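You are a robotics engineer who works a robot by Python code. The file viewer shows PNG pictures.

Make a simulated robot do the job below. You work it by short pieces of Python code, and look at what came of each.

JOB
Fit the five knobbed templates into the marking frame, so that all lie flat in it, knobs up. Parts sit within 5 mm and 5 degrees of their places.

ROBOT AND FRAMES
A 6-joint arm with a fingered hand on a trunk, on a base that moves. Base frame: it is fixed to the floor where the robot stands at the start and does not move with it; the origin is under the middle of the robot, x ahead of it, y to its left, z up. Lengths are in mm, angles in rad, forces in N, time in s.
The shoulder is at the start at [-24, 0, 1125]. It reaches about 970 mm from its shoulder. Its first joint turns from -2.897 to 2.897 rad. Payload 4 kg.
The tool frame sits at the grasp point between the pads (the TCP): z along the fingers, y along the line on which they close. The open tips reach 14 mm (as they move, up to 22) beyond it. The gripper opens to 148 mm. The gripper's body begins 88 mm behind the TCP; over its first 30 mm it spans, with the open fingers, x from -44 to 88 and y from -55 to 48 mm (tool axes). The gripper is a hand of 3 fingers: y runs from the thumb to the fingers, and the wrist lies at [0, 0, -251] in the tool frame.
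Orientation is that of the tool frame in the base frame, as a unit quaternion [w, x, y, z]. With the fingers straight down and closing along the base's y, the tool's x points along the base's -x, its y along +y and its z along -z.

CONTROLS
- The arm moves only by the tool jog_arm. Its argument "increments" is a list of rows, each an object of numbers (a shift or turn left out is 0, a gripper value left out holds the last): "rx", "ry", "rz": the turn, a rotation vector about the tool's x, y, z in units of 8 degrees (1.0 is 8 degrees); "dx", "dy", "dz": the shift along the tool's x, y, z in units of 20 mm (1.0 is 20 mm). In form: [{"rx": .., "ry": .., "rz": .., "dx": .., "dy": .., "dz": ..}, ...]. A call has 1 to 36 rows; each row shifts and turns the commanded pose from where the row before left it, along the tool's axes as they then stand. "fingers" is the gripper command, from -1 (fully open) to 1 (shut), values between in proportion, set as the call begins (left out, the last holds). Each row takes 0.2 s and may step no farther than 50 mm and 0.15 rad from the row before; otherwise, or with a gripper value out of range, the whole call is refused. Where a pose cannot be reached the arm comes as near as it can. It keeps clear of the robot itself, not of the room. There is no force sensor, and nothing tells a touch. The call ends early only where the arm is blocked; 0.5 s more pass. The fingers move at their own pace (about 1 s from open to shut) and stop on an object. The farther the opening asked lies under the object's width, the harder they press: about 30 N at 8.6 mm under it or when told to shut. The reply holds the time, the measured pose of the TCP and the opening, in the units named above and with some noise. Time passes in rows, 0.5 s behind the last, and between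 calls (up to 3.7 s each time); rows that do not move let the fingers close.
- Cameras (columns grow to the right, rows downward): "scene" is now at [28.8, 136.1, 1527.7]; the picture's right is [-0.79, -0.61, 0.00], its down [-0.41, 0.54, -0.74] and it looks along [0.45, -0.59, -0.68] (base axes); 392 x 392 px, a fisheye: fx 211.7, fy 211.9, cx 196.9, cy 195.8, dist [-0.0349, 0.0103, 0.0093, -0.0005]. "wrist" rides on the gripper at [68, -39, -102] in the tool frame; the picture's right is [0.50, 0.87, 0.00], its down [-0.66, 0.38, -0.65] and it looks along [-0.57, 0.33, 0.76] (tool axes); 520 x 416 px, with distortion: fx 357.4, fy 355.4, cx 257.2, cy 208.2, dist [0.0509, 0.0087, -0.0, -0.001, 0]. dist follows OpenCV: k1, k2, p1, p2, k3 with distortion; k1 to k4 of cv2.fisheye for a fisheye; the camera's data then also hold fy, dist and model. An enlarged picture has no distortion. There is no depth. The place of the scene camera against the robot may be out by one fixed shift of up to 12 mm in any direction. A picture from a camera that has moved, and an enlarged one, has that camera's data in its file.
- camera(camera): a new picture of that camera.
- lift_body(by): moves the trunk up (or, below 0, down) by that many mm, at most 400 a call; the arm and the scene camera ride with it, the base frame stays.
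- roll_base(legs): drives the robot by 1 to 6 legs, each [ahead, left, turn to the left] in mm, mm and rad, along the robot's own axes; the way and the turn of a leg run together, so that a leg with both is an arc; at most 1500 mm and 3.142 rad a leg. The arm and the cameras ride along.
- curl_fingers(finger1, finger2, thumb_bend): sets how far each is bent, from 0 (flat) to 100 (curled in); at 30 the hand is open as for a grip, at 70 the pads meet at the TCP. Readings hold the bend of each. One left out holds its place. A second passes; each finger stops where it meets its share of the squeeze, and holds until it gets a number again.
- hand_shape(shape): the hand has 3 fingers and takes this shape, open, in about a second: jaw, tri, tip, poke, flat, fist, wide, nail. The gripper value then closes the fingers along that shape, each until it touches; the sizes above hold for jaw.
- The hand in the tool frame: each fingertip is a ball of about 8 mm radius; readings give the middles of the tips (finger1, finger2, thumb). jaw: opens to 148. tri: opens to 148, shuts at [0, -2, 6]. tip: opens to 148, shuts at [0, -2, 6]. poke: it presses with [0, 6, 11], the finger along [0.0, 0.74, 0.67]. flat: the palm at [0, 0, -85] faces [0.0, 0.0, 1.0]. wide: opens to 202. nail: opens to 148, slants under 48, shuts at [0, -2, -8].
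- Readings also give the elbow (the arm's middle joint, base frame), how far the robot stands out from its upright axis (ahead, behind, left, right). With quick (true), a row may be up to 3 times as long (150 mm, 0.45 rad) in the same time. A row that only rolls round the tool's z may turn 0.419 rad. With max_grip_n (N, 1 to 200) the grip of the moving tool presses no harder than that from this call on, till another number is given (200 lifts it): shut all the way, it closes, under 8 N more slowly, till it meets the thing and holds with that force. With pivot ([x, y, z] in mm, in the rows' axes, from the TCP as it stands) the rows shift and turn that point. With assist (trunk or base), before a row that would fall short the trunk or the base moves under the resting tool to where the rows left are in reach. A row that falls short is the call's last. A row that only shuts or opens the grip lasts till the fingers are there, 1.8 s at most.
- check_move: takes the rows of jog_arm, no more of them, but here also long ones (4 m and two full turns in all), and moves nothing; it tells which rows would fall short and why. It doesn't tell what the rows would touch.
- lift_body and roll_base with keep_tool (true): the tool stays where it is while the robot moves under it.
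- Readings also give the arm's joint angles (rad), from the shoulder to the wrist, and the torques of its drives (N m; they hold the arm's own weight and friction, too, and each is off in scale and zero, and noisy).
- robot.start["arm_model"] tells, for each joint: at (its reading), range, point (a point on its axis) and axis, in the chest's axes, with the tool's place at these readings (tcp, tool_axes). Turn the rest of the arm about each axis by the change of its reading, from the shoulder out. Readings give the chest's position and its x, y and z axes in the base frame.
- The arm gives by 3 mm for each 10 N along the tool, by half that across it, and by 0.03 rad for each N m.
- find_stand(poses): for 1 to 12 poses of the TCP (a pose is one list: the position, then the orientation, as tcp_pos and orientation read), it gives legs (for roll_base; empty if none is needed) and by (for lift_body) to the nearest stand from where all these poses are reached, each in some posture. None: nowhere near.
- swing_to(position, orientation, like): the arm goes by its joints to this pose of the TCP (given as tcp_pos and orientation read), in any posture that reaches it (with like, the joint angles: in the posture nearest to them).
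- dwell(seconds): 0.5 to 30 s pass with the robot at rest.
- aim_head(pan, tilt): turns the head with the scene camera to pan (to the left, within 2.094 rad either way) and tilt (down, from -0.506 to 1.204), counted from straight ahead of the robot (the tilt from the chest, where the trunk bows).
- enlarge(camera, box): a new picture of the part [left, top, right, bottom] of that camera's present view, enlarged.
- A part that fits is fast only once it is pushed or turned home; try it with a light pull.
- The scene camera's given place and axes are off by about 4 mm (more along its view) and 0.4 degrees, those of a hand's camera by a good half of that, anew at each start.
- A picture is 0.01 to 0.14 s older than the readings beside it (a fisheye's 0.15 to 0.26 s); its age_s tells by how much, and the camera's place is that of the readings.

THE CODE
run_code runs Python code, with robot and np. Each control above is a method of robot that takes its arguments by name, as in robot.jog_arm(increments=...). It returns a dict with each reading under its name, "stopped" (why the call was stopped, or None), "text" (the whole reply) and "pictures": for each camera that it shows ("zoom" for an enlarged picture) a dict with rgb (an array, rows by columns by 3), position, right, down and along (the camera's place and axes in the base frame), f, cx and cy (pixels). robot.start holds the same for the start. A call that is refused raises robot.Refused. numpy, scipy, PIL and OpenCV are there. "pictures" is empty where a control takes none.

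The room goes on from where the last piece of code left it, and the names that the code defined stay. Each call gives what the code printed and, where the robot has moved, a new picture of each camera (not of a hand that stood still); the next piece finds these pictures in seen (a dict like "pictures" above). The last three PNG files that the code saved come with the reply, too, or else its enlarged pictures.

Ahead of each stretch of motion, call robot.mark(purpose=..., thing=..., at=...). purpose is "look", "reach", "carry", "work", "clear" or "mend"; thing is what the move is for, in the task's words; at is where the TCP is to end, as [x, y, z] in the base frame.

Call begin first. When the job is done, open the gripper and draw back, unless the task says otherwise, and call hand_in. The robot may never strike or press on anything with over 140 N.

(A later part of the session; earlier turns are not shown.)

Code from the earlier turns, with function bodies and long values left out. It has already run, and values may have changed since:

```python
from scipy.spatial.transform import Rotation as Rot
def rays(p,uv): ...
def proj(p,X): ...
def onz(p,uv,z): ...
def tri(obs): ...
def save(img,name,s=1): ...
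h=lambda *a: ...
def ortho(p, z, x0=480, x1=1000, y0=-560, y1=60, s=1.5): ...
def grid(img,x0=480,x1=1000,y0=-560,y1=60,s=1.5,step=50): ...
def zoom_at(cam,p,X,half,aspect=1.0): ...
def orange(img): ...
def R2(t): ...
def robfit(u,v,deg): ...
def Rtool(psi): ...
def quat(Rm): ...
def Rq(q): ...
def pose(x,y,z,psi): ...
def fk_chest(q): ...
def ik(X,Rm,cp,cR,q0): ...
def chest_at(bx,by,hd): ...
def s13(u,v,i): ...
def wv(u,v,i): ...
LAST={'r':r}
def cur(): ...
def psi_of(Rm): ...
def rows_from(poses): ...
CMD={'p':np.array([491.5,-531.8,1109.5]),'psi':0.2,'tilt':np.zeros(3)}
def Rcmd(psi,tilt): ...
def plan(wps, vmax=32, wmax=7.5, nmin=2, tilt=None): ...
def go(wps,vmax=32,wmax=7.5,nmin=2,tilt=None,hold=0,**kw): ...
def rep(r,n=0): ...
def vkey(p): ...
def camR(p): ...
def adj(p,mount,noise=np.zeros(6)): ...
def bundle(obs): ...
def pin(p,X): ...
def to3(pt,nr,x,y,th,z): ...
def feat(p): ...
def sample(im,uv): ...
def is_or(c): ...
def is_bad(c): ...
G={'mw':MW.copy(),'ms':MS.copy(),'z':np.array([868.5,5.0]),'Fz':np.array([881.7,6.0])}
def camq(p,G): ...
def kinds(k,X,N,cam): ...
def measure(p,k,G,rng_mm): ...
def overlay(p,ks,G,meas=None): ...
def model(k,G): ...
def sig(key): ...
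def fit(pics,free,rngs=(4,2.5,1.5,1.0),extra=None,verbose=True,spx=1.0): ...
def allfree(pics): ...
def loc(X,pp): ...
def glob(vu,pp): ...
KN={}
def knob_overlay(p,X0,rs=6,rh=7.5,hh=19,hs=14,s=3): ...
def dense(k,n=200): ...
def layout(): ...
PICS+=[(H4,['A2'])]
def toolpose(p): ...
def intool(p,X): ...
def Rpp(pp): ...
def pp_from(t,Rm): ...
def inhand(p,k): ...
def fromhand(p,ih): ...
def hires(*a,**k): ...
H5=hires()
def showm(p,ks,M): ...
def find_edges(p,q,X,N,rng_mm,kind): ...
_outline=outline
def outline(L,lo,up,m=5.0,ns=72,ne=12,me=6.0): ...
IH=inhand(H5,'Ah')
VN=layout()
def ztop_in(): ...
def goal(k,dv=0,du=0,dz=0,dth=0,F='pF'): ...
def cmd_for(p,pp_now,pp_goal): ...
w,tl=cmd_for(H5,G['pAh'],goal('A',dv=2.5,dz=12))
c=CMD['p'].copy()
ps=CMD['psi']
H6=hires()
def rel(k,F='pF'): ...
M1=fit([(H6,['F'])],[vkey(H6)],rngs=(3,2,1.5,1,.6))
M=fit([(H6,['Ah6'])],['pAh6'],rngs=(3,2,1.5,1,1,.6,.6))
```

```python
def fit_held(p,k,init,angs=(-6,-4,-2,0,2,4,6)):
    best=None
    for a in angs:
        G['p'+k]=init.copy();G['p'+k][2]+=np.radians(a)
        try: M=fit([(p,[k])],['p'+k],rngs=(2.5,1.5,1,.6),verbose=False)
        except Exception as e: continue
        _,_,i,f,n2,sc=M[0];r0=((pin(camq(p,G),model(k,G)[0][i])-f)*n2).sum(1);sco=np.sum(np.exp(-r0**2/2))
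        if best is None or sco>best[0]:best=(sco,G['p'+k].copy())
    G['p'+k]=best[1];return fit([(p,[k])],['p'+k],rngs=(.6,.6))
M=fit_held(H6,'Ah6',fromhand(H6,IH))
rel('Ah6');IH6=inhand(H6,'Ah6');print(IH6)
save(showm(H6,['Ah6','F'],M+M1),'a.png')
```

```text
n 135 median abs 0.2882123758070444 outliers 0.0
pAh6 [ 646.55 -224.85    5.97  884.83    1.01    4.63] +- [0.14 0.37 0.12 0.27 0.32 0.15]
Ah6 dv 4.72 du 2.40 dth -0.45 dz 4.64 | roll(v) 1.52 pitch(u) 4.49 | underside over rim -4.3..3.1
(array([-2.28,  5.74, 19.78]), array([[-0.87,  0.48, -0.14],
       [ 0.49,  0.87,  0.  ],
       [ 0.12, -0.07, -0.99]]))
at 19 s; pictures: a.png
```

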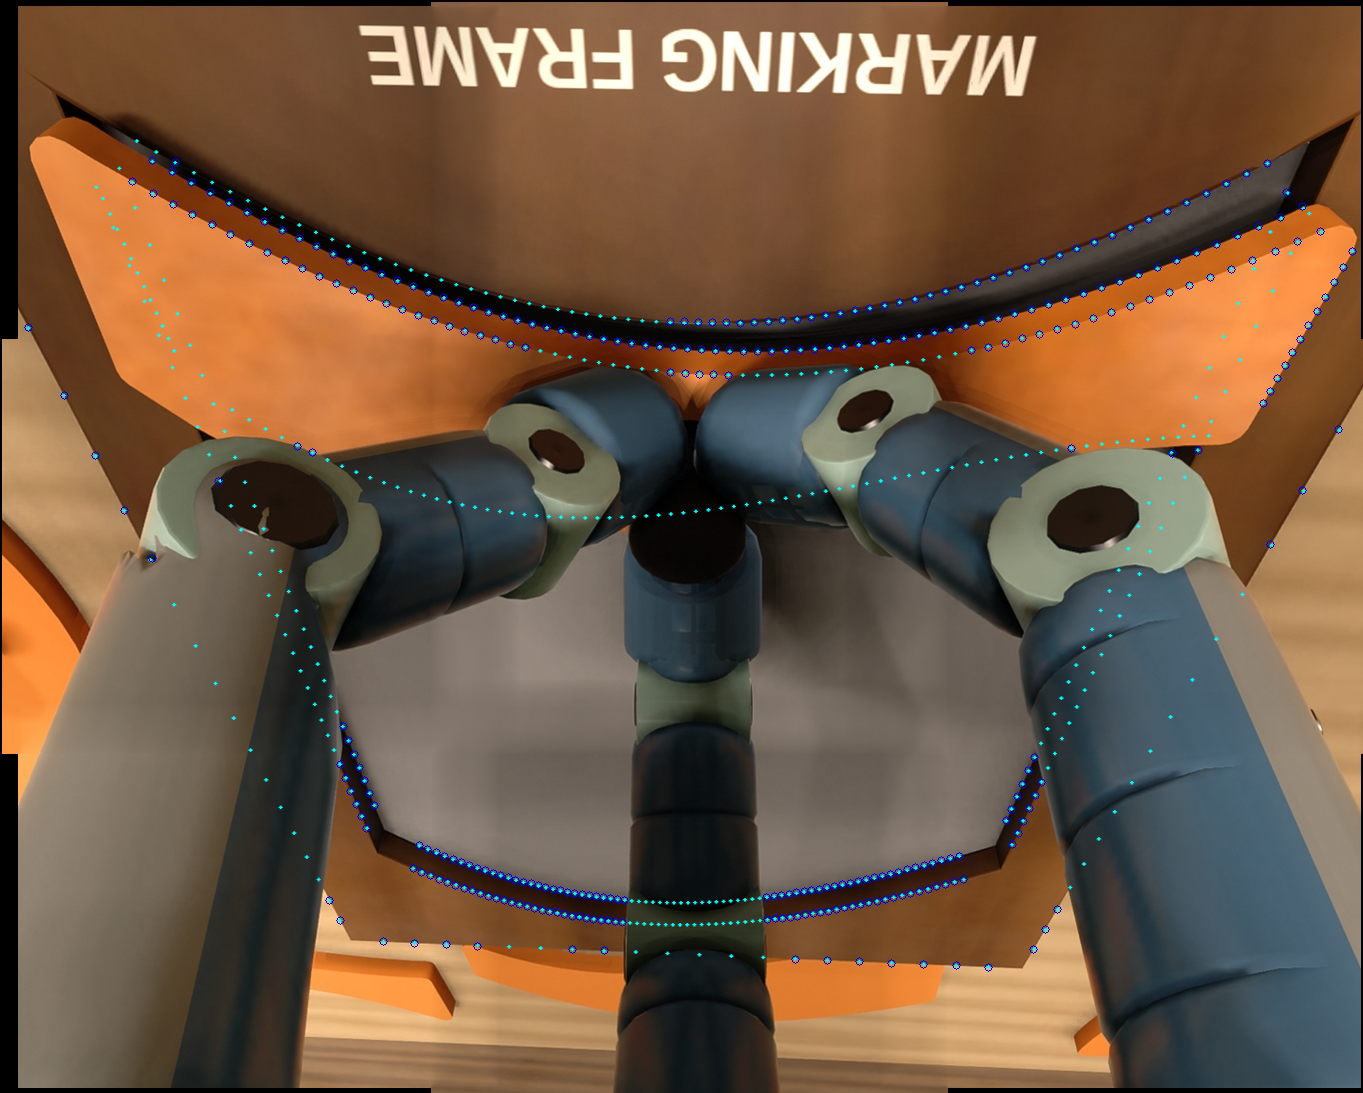

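```python
def fit_held(p,k,init,angs=(-6,-4,-2,0,2,4,6),verbose=True):
    best=None
    for a in angs:
        i0=init.copy();i0[2]+=np.radians(a);G['p'+k]=i0.copy()
        ex=lambda g:(g['p'+k]-i0)/np.array([1,1,.05,1,.03,.03])
        try:
            for rg,spx in((3,25),(2.5,12),(1.5,5),(1,2),(.6,1)):
                M=fit([(p,[k])],['p'+k],rngs=(rg,),verbose=False,extra=ex,spx=spx)
        except Exception as e: continue
        _,_,i,f,n2,sc=M[0];r0=((pin(camq(p,G),model(k,G)[0][i])-f)*n2).sum(1);sco=np.sum(np.exp(-r0**2/2))
        if best is None or sco>best[0]:best=(sco,G['p'+k].copy())
    G['p'+k]=best[1];return fit([(p,[k])],['p'+k],rngs=(.6,.6),verbose=verbose)
M=fit_held(H6,'Ah6',fromhand(H6,IH))
rel('Ah6');IH6=inhand(H6,'Ah6');print(IH6)
save(showm(H6,['Ah6','F'],M+M1),'a.png')
```

```text
n 148 median abs 0.46428866382724626 outliers 0.006756756756756757
pAh6 [ 642.39 -227.92    3.05  892.24   -1.39    1.01] +- [0.04 0.22 0.08 0.08 0.25 0.13]
Ah6 dv 0.24 du -0.18 dth -3.37 dz 12.05 | roll(v) -1.27 pitch(u) 1.16 | underside over rim 3.9..8.1
(array([-0.07,  1.17, 12.3 ]), array([[-0.9 ,  0.44, -0.06],
       [ 0.44,  0.9 ,  0.01],
       [ 0.06, -0.01, -1.  ]]))
at 19 s; pictures: a.png
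```

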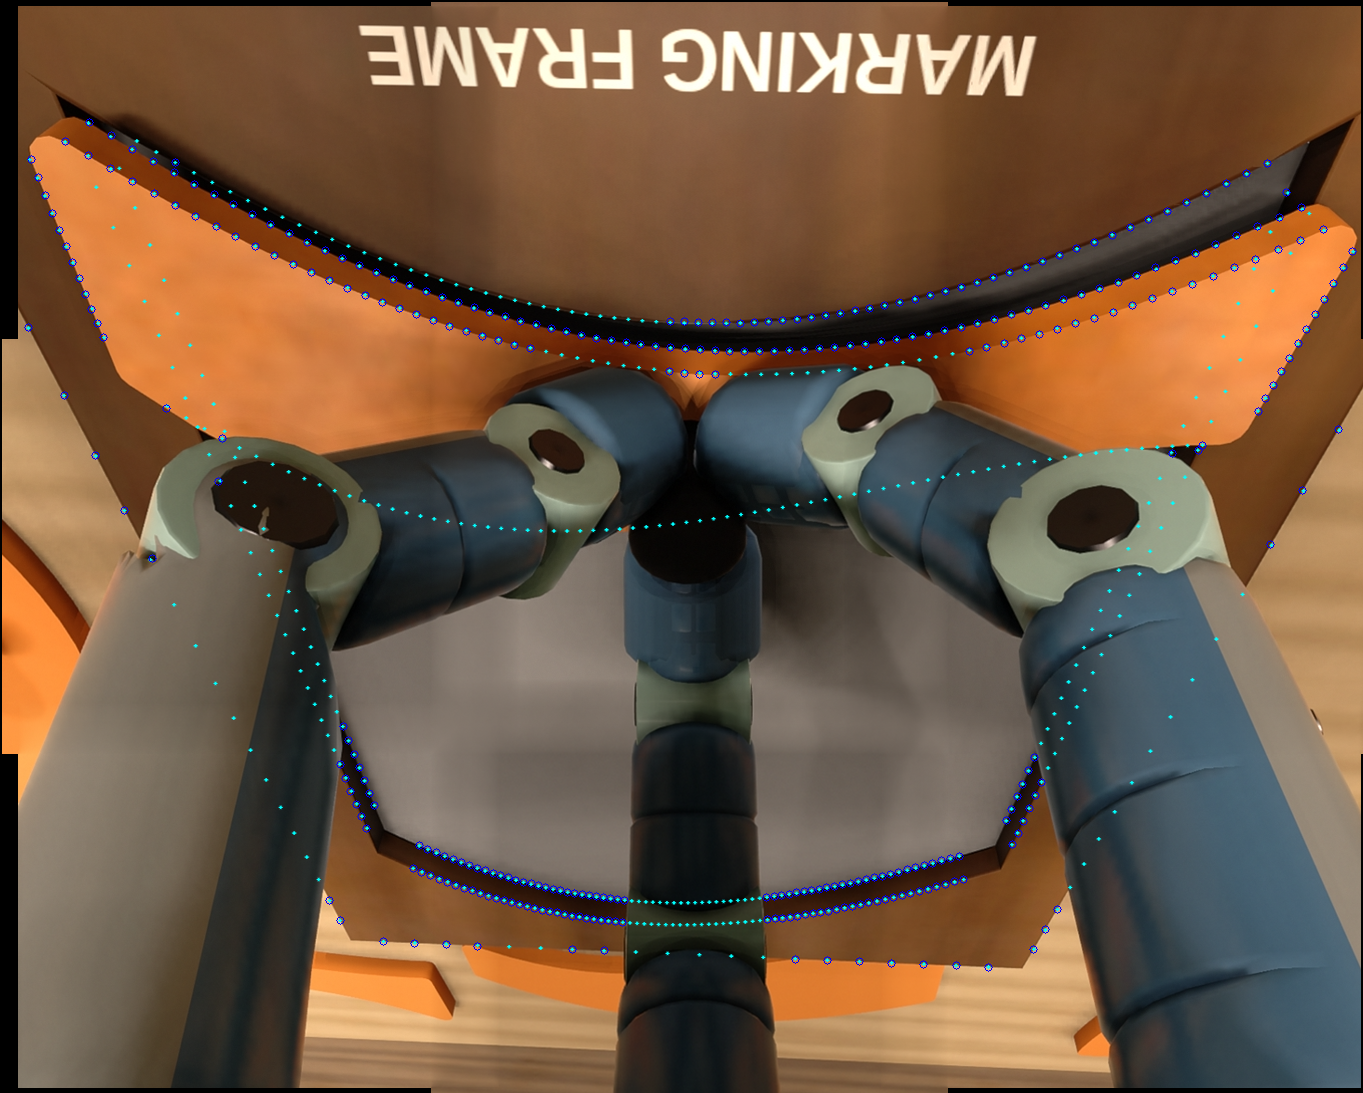

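```python
def check(name,ih,others=(),angs=(-2,0,2),show=True):
    H=hires();camq(H,G)
    M1=fit([(H,['F']+list(others))],[vkey(H)],rngs=(3,2,1.5,1,.6),verbose=False)
    M=fit_held(H,name,fromhand(H,ih),angs=angs,verbose=False)
    q=camq(H,G)
    for m in M1+M:
        r0=((pin(q,model(m[1],G)[0][m[2]])-m[3])*m[4]).sum(1);print('  ',m[1],'n',len(r0),'med %.2f'%np.median(abs(r0)),end=';')
    print(' view',G[vkey(H)]);rel(name);ih2=inhand(H,name)
    print('   in hand',ih2[0],'turned',np.degrees(Rot.from_matrix(ih2[1]@ih[1].T).as_rotvec()))
    if show: save(showm(H,[name,'F']+list(others),M+M1),'a.png')
    return H,ih2
w,tl=cmd_for(H6,G['pAh6'],goal('A',dv=2.0,dz=8.5));print(w,np.degrees(tl))
robot.mark(purpose='carry',thing='knobbed template (first, at the near arch)',at=[float(a) for a in w[:3]])
r=go([w],tilt=tl,nmin=3)
H7,IH7=check('Ah7',IH6)
```

```text
[ 643.95 -226.47  899.91  -19.95] [-0.23 -3.93  0.  ]
rows 3 stopped None | tcp [ 643.3 -228.1  899.9] psi -20.14 zaxis [67.96 -6.  ] | cmd [ 643.95 -226.47  899.91] -19.95 | w 11.6 q [-0.18, 0.391, 0.0, 2.1, -0.093, 0.459, -0.958] trunk [-275.0, 42.0]
   tips [[8.1, 4.2, 3.4], [-12.8, 6.5, 5.3], [0.2, -10.2, 3.8]] torq [0.57, -22.26, -0.38, -3.89, -0.09, 0.18, -0.09]
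   F n 192 med 0.25;   Ah7 n 145 med 0.44; view [-1.38  0.1   0.26  0.71 -0.41 -0.68]
Ah7 dv 2.12 du -0.12 dth -0.31 dz 8.37 | roll(v) -0.24 pitch(u) -0.46 | underside over rim 1.2..2.2
   in hand [-0.16  1.09 12.18] turned [ 0.14 -0.46  0.02]
at 20 s; pictures: scene, wrist, a.png
```

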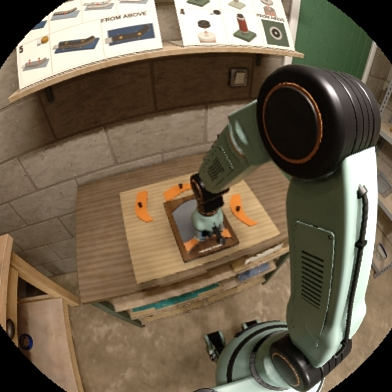

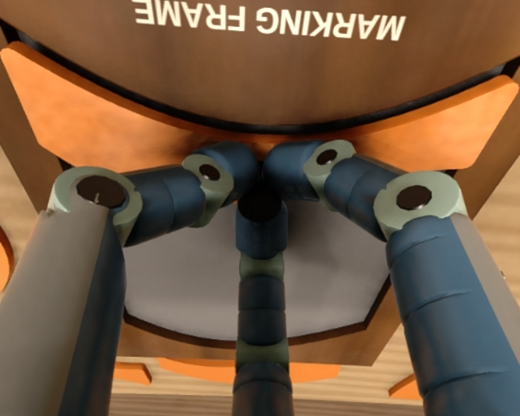

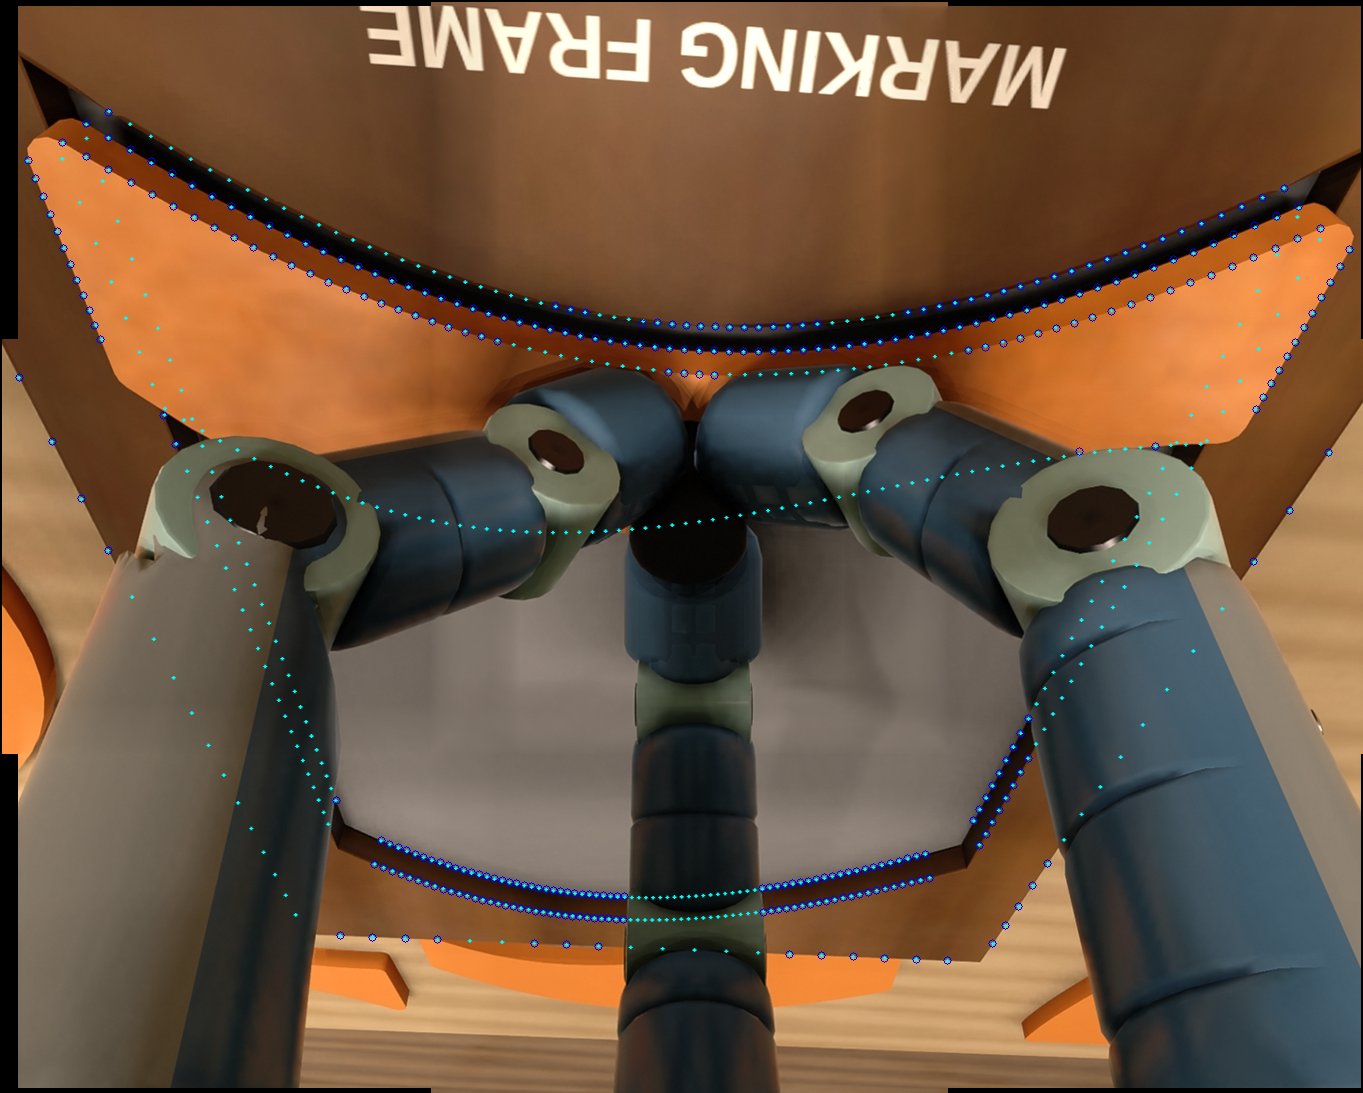

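```python
w1,tl=cmd_for(H7,G['pAh7'],goal('A',dv=1.8,dz=4.0));w2,tl=cmd_for(H7,G['pAh7'],goal('A',dv=-0.2,dz=1.8));print(w1,w2)
robot.mark(purpose='carry',thing='knobbed template (first, at the near arch)',at=[float(a) for a in w2[:3]])
r=go([w1,w2],tilt=tl,vmax=3)
H8,IH8=check('Ah8',IH7)
```

```text
[ 643.72 -226.43  895.55  -19.65] [ 641.73 -226.66  893.35  -19.65]
rows 4 stopped None | tcp [ 643.  -227.7  892.5] psi -19.55 zaxis [58.83 -0.01] | cmd [ 641.73 -226.66  893.35] -19.65 | w 11.1 q [-0.178, 0.407, 0.0, 2.096, -0.082, 0.454, -0.977] trunk [-275.0, 42.0]
   tips [[8.4, 4.7, 4.9], [-12.8, 6.5, 5.3], [0.2, -10.2, 3.8]] torq [0.24, -22.27, 0.15, -3.15, -0.17, 0.09, -0.03]
   F n 162 med 0.29;   Ah8 n 95 med 0.99; view [-0.45  0.8  -0.43 -0.89  1.59  1.91]
Ah8 dv 1.78 du 3.90 dth -0.19 dz 3.92 | roll(v) -3.61 pitch(u) -4.86 | underside over rim -10.6..2.1
   in hand [ 0.96  4.48 10.24] turned [ 1.04 -6.01  0.21]
at 21 s; pictures: scene, wrist, a.png
```

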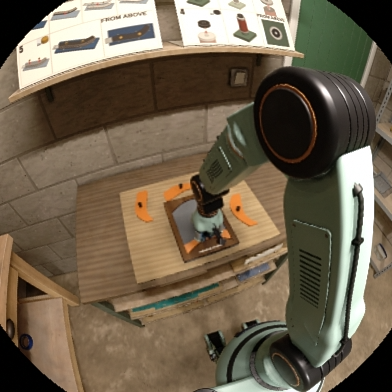

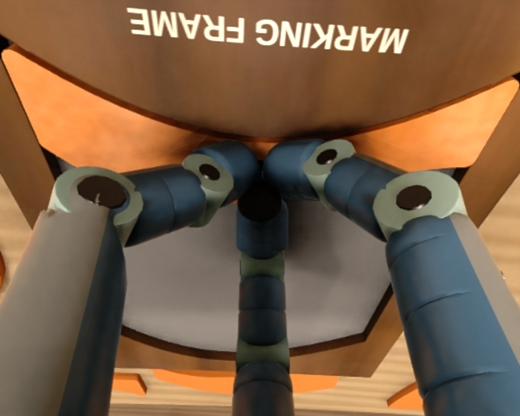

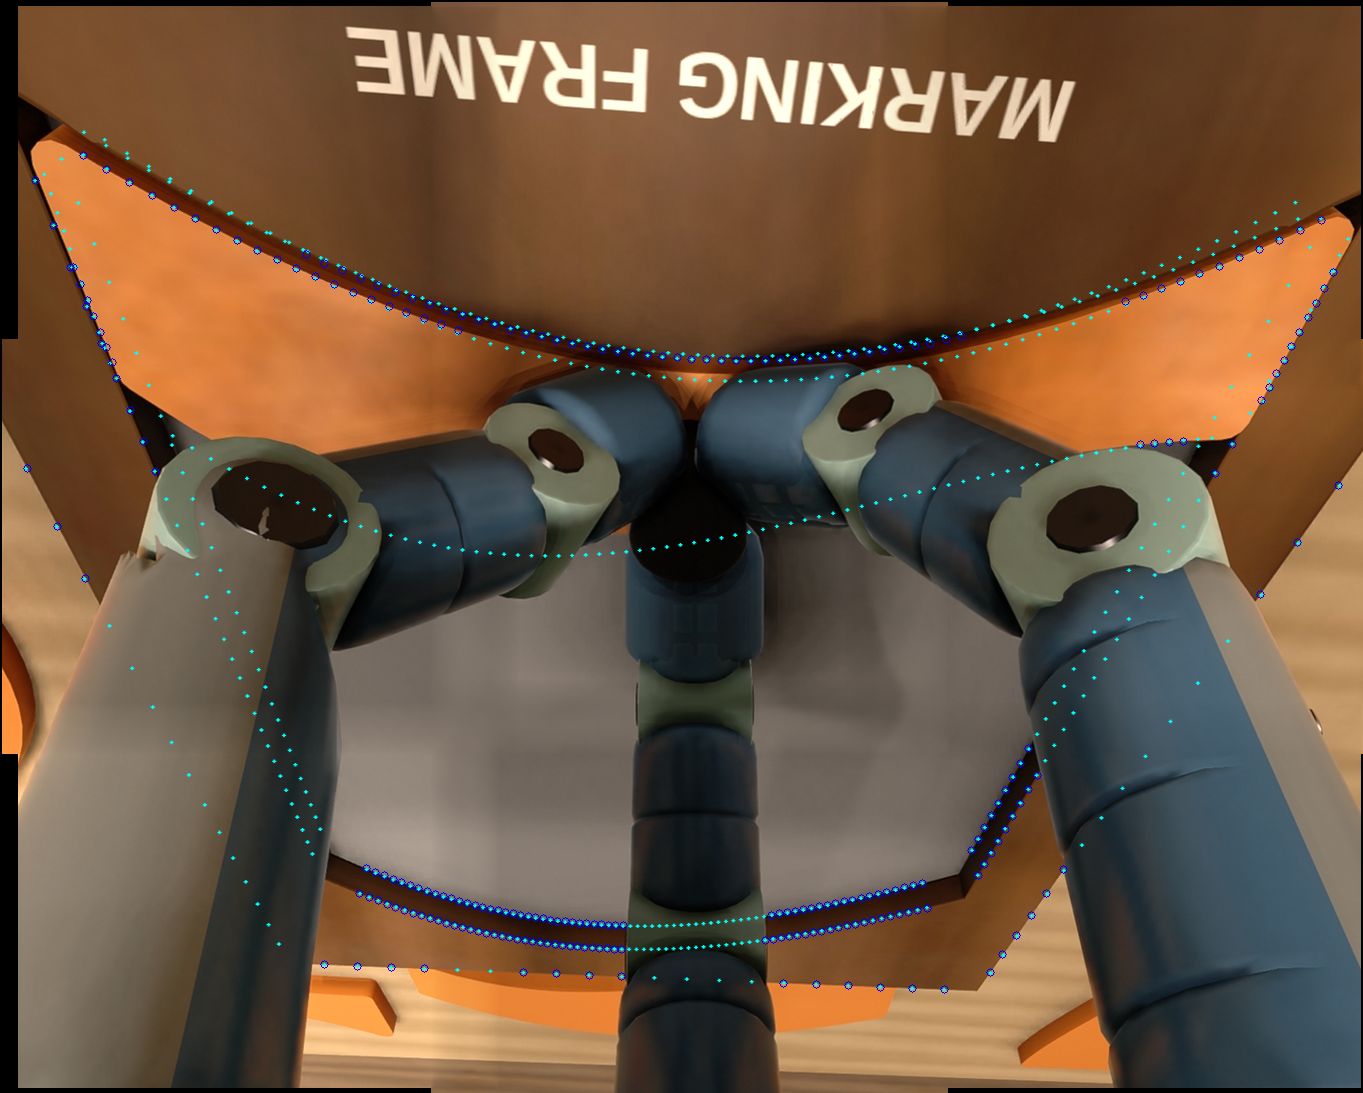

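```python
_kinds=kinds
NOBOT=set(['Ah8'])
def kinds(k,X,N,cam):
    K=_kinds(k,X,N,cam)
    if k in NOBOT or (len(k)>1 and k[1]=='i'): K[K=='bot']=''
    return K
M=fit_held(H8,'Ah8',fromhand(H8,IH7),angs=(0,));rel('Ah8');print(inhand(H8,'Ah8')[0])
save(showm(H8,['Ah8'],M)[:600],'a.png')
```

```text
n 77 median abs 0.08968073844327917 outliers 0.0
pAh8 [ 643.47 -226.78    6.99  882.35   -0.18   -1.17] +- [0.04 0.14 0.06 0.07 0.16 0.15]
Ah8 dv 1.44 du 0.83 dth 0.57 dz 2.16 | roll(v) -0.31 pitch(u) -1.15 | underside over rim -5.5..-3.8
[ 0.02  1.55 12.  ]
at 21 s; pictures: a.png
```

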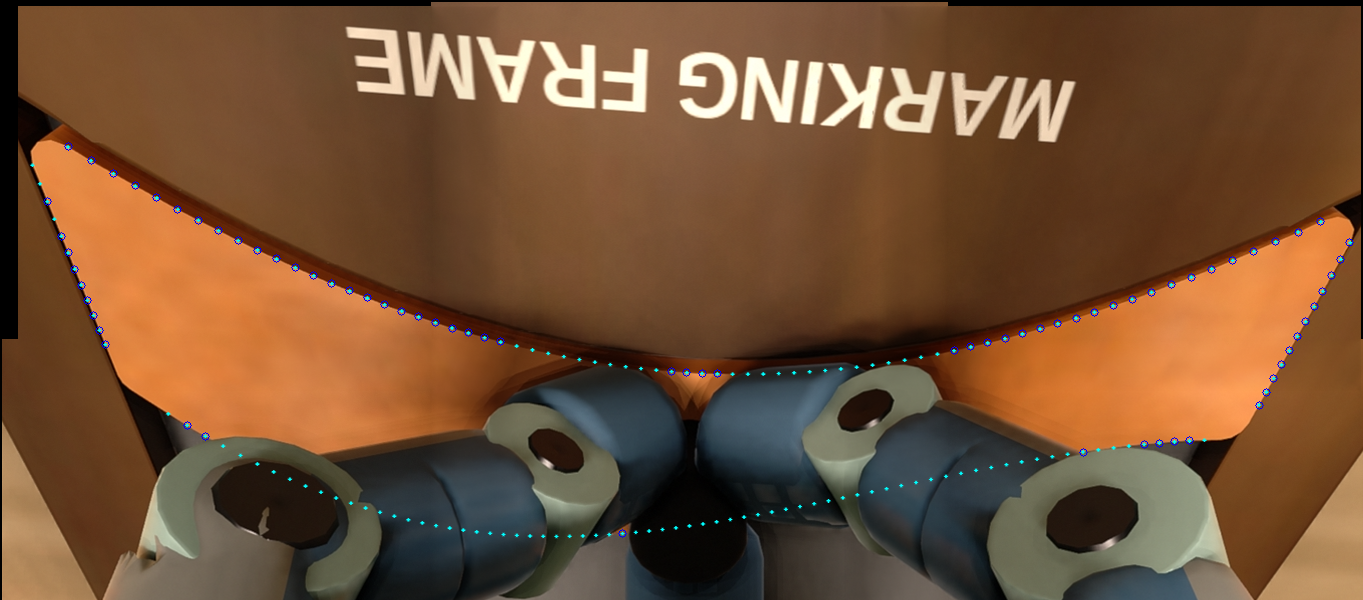

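```python
g=goal('A',dv=-1.0,dz=1.8);now=G['pAh8'].copy();g[4:]=now[4:]
w2,tl=cmd_for(H8,now,g);print(w2)
robot.mark(purpose='work',thing='knobbed template (first), slid against the near arch',at=[float(a) for a in w2[:3]])
r=go([w2],tilt=tl,vmax=3)
NOBOT.add('Ah9');IH8=inhand(H8,'Ah8')
H9,IH9=check('Ah9',IH8,angs=(0,))
```

```text
[ 639.38 -227.74  892.99  -20.23]
rows 3 stopped None | tcp [ 641.2 -228.4  893.5] psi -20.14 zaxis [60.45 -2.63] | cmd [ 639.38 -227.74  892.99] -20.23 | w 11.3 q [-0.176, 0.403, 0.0, 2.107, -0.084, 0.443, -0.969] trunk [-275.0, 42.0]
   tips [[8.4, 4.7, 4.9], [-12.8, 6.5, 5.3], [0.2, -10.2, 3.8]] torq [0.58, -20.43, -0.08, -2.36, -0.1, 0.68, -0.07]
   F n 162 med 0.29;   Ah9 n 65 med 0.19; view [-1.12 -0.12  0.21 -1.52  2.12  2.92]
Ah9 dv 0.14 du 0.29 dth -0.07 dz 1.45 | roll(v) -0.62 pitch(u) -1.08 | underside over rim -6.6..-4.2
   in hand [ 0.09  2.07 11.83] turned [0.36 0.02 0.14]
at 23 s; pictures: scene, wrist, a.png
```

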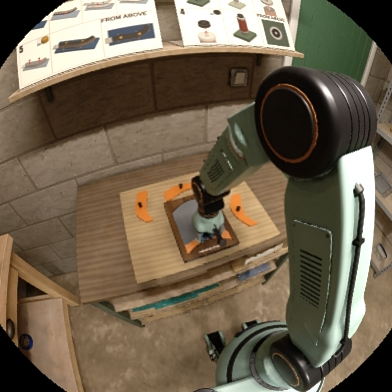

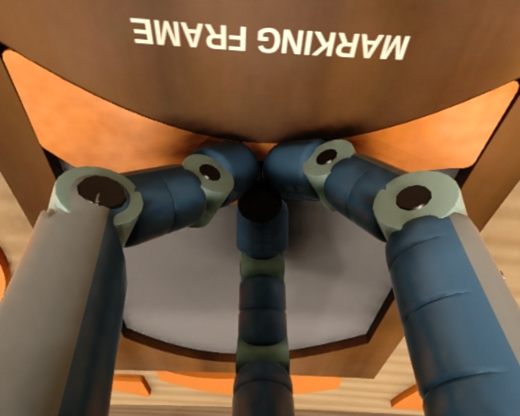

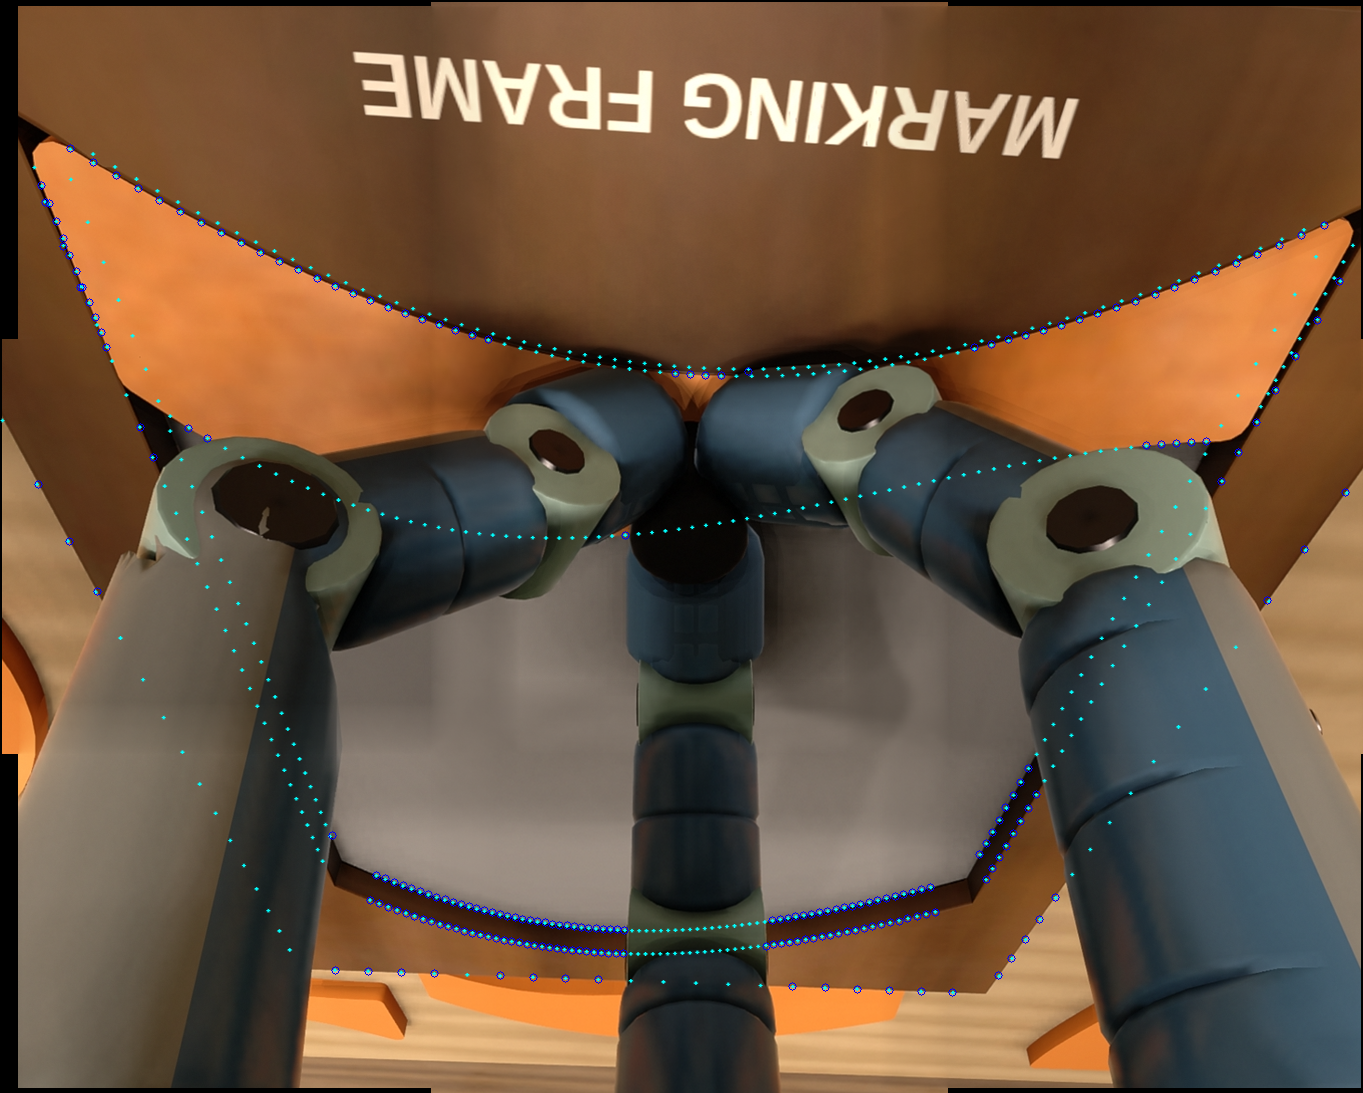

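```python
def release(up=34,fwd=(0,0),f=0.55,back=0.8):
    c=CMD['p'].copy();ps=CMD['psi'];tl=CMD['tilt'].copy()
    ev=np.r_[R2(G['pF'][2])[:,0],0];p1=c+ev*back+[0,0,1.5]
    R0=Rcmd(ps,tl);rows=rows_from([(c,R0),(p1,R0)])+[dict(dx=0.)]
    CMD['p']=p1
    r2,Q,t1=plan([[p1[0],p1[1],p1[2]+18,ps],[p1[0]+fwd[0],p1[1]+fwd[1],p1[2]+up,ps]],vmax=14,tilt=np.zeros(3))
    r=robot.jog_arm(increments=rows+r2,fingers=f);LAST['r']=r;CMD['p']=Q[-1,:3].copy();CMD['tilt']=t1;rep(r,len(rows+r2))
robot.mark(purpose='clear',thing='knobbed template (first)',at=[float(CMD['p'][0]+3),float(CMD['p'][1]),float(CMD['p'][2]+35)])
release(fwd=(2,0))
def seated(H,ks):
    camq(H,G);M1=fit([(H,['F'])],[vkey(H)],rngs=(3,2,1.5,1,.6),verbose=False);M=[]
    for k in ks:
        if 'p'+k not in G: G['p'+k]=goal(k[0])[:3]
        M+=fit([(H,[k])],['p'+k],rngs=(2,1.5,1,.6),verbose=False);rel(k)
    q=camq(H,G)
    for m in M1+M:
        r0=((pin(q,model(m[1],G)[0][m[2]])-m[3])*m[4]).sum(1);print('  ',m[1],'n',len(r0),'med %.2f'%np.median(abs(r0)),end=';')
    print(' view',G[vkey(H)])
    save(showm(H,['F']+list(ks),M+M1),'a.png')
H10=hires();seated(H10,['Ai'])
```

```text
rows 6 stopped None | tcp [ 640.9 -228.8  929.2] psi -20.04 zaxis [0. 0.] | cmd [ 642.18 -227.66  928.49] -20.23 | w 34.1 q [-0.171, 0.353, 0.0, 2.04, -0.038, 0.62, -1.018] trunk [-275.0, 42.0]
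   tips [[20.5, 11.6, 6.2], [-21.9, 12.8, 5.5], [0.4, -24.2, 6.2]] torq [0.39, -21.49, -0.14, -4.18, -0.07, 0.22, -0.08]
Ai dv -0.12 du 1.20 dth 0.51
   F n 223 med 0.26;   Ai n 86 med 0.15; view [-1.1  -0.75  0.35 -0.74  0.28 -1.05]
at 24 s; pictures: scene, wrist, a.png
```

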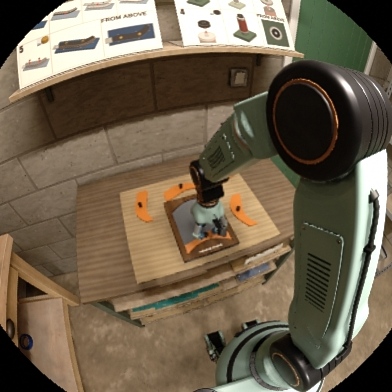

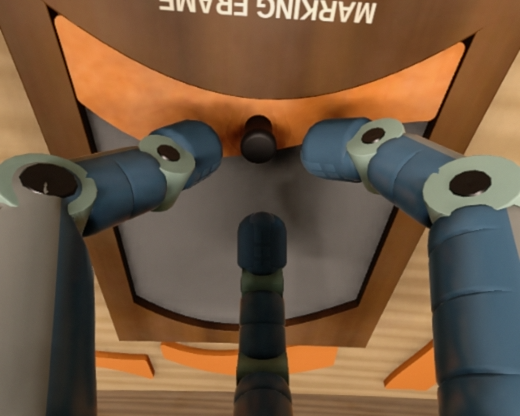

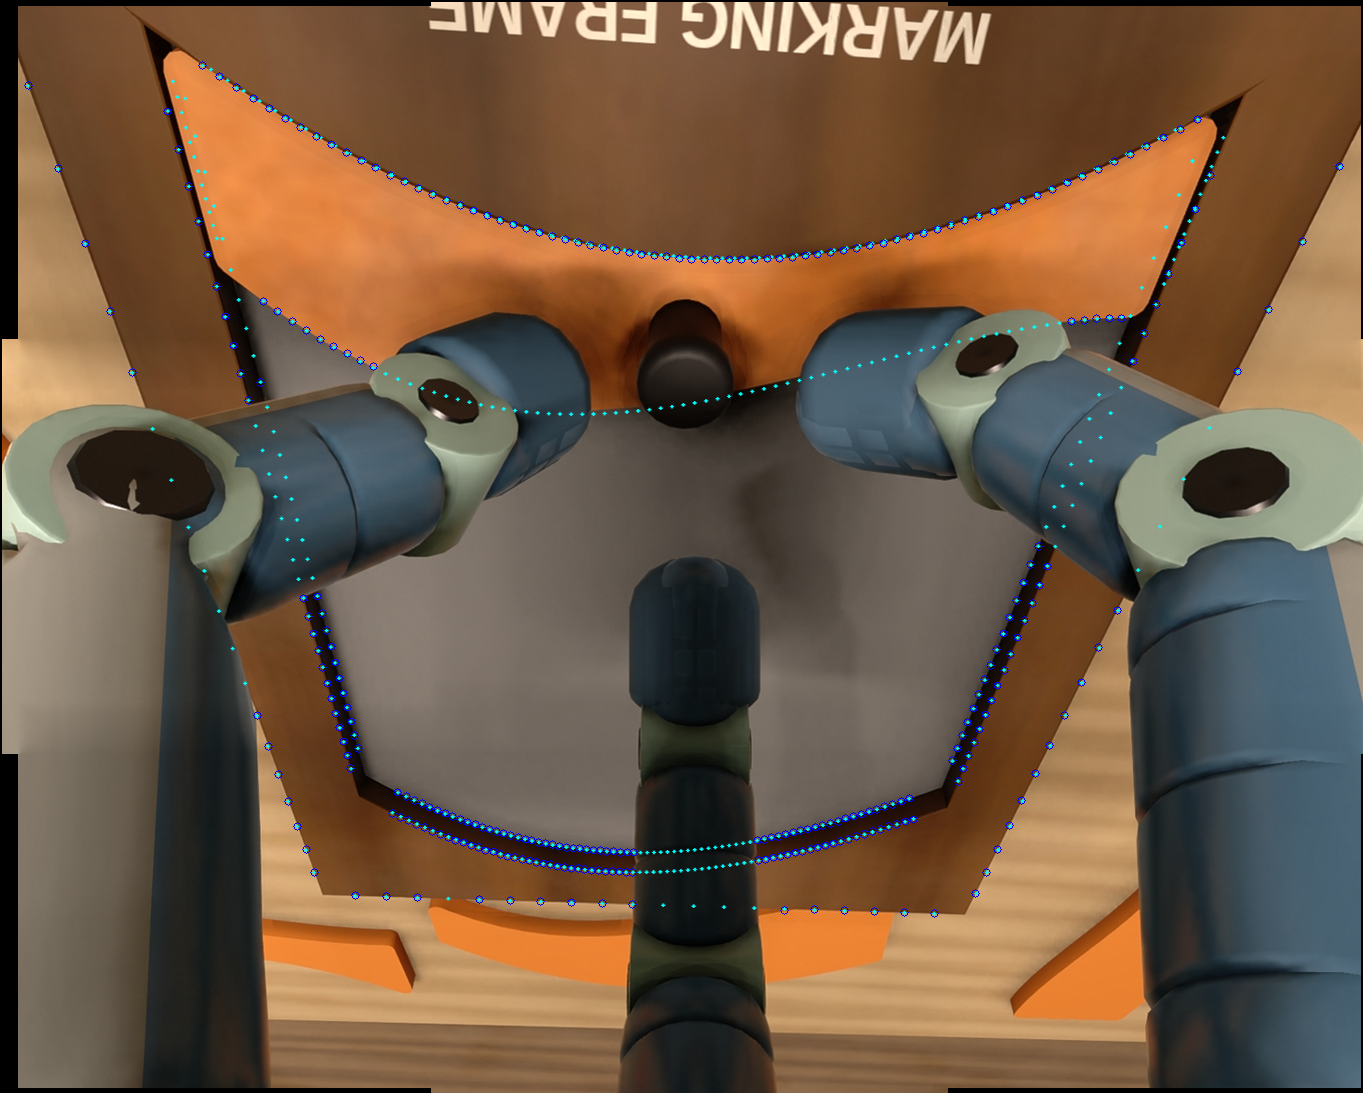

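```python
def find_edges(p,q,X,N,rng_mm,kind):
    uv=pin(q,X);T=np.cross(N,[0,0,1.]);t2=pin(q,X+T*.5)-uv;n2=np.c_[t2[:,1],-t2[:,0]];n2/=np.linalg.norm(n2,axis=1,keepdims=True)
    o=pin(q,X+N)-uv;sc=(o*n2).sum(1);n2*=np.sign(sc)[:,None];sc=abs(sc)
    im=feat(p);H,W=im.shape[:2]
    Rr=max(2.5,min(40,float(np.median(sc))*rng_mm));s=np.arange(-Rr-4,Rr+4.01,.25)
    tt=t2/np.linalg.norm(t2,axis=1,keepdims=True)
    Gd=np.clip(uv[:,None]+s[None,:,None]*n2[:,None],-1e4,1e4)
    C=sum(sample(im,Gd+k*tt[:,None]) for k in(-2,-1,0,1,2))/5
    g=(C[:,4:]-C[:,:-4]);sm=s[2:-2]
    if kind=='top_sil': e=-( g[...,0]-g[...,2]*1.0)
    elif kind=='top_side': e=-(g[...,0]+g[...,1])/2
    elif kind=='bot': e=-(g[...,0]-1.3*g[...,1])
    elif kind=='grey': e=-g[...,2]
    elif kind=='dark2brown': e=g[...,0]
    elif kind=='brown2board': e=g[...,1]
    e=np.where(abs(sm)[None]<=Rr,e,-1e9);j=e.argmax(1);i=np.arange(len(X));em=e[i,j]
    jm=np.clip(j,1,len(sm)-2);a,b,c=e[i,jm-1],e[i,jm],e[i,jm+1];ok=(a>-1e8)&(c>-1e8)&(em>3)
    off=sm[jm]+.25*np.clip(.5*(a-c)/np.minimum(a-2*b+c,-1e-6),-1,1)
    f=uv+off[:,None]*n2
    ci=sample(im,np.clip(f-3*n2,-1e4,1e4)[None])[0];co=sample(im,np.clip(f+3*n2,-1e4,1e4)[None])[0]
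    fing=lambda c:(c[:,2]>c[:,0]+3)|(c[:,1]>c[:,0]+2)
    ok&=(f[:,0]>20)&(f[:,0]<W-7)&(f[:,1]>9)&(f[:,1]<H-9)&~fing(ci)&~fing(co)&(((X-q['position'])@q['along'])>30)
    if kind in('top_sil','top_side'): ok&=is_or(ci)
    if kind=='bot': ok&=((ci[:,0]-ci[:,1])/(ci[:,0]+1)>0.42)&(ci[:,0]>20)
    if kind=='grey': ok&=((ci[:,0]-ci[:,2])/(ci[:,0]+1)<0.35)&(ci[:,0]>25)&(ci[:,0]>ci[:,1]*1.02)
    if kind in('dark2brown','brown2board'): ok&=(co[:,0]>co[:,1]*1.1)
    if kind=='dark2brown': ok&=~is_or(co)
    return i[ok],f[ok],n2[ok],sc[ok]
G['pAi']=goal('A')[:3];seated(H10,['Ai'])
def approach(k,via,zpre=915):
    kx,ky=glob(KN[k[0]],G['p'+k]);ps=np.degrees(G['p'+k][2])-30
    ps=ps-360 if ps>120 else ps
    return kx,ky,ps
kx,ky,ps=approach('C',None);print(kx,ky,ps)
robot.mark(purpose='reach',thing='knobbed template (second, behind the frame)',at=[float(kx),float(ky),912])
r=go([[kx-40,ky-5,928,ps],[kx,ky,912,ps]],fingers=0.5)
def locate(k):
    H=hires();camq(H,G);old=G['p'+k].copy();G['p'+k+'n']=old.copy()
    M=fit([(H,[k+'n'])],['p'+k+'n'],rngs=(4,3,2,1,.6),verbose=False)
    m=M[0];r0=((pin(camq(H,G),model(m[1],G)[0][m[2]])-m[3])*m[4]).sum(1)
    d=G['p'+k+'n']-old;print('n',len(r0),'med %.2f'%np.median(abs(r0)),'shift',d[:2],np.degrees(d[2]))
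    print('knob foot in tool',intool(H,np.r_[glob(KN[k],G['p'+k+'n']),G['z'][0]]))
    save(showm(H,[k+'n'],M),'b.png');return H
H11=locate('C')
```

```text
Ai dv -0.05 du -0.20 dth -0.10
   F n 198 med 0.26;   Ai n 115 med 0.13; view [-1.03 -0.64  0.4  -1.1   0.47 -1.23]
899.8817500930522 -191.04383090958436 -19.731024431058984
rows 10 stopped None | tcp [ 900.4 -193.3  913.8] psi -19.58 zaxis [-3.94  0.68] | cmd [ 899.88 -191.04  912.  ] -19.73 | w 37.4 q [-0.157, 1.045, 0.0, 0.709, -0.021, 1.26, -1.063] trunk [-275.0, 42.0]
   tips [[23.5, 12.7, 5.9], [-21.9, 12.8, 5.5], [-0.2, -27.0, 5.2]] torq [0.24, -34.81, 0.53, -5.53, -0.07, 0.18, -0.13]
n 197 med 0.20 shift [ 1.85 -0.42] 0.07229806919123834
knob foot in tool [-0.44  3.12 45.15]
at 27 s; pictures: scene, wrist, a.png, b.png
```

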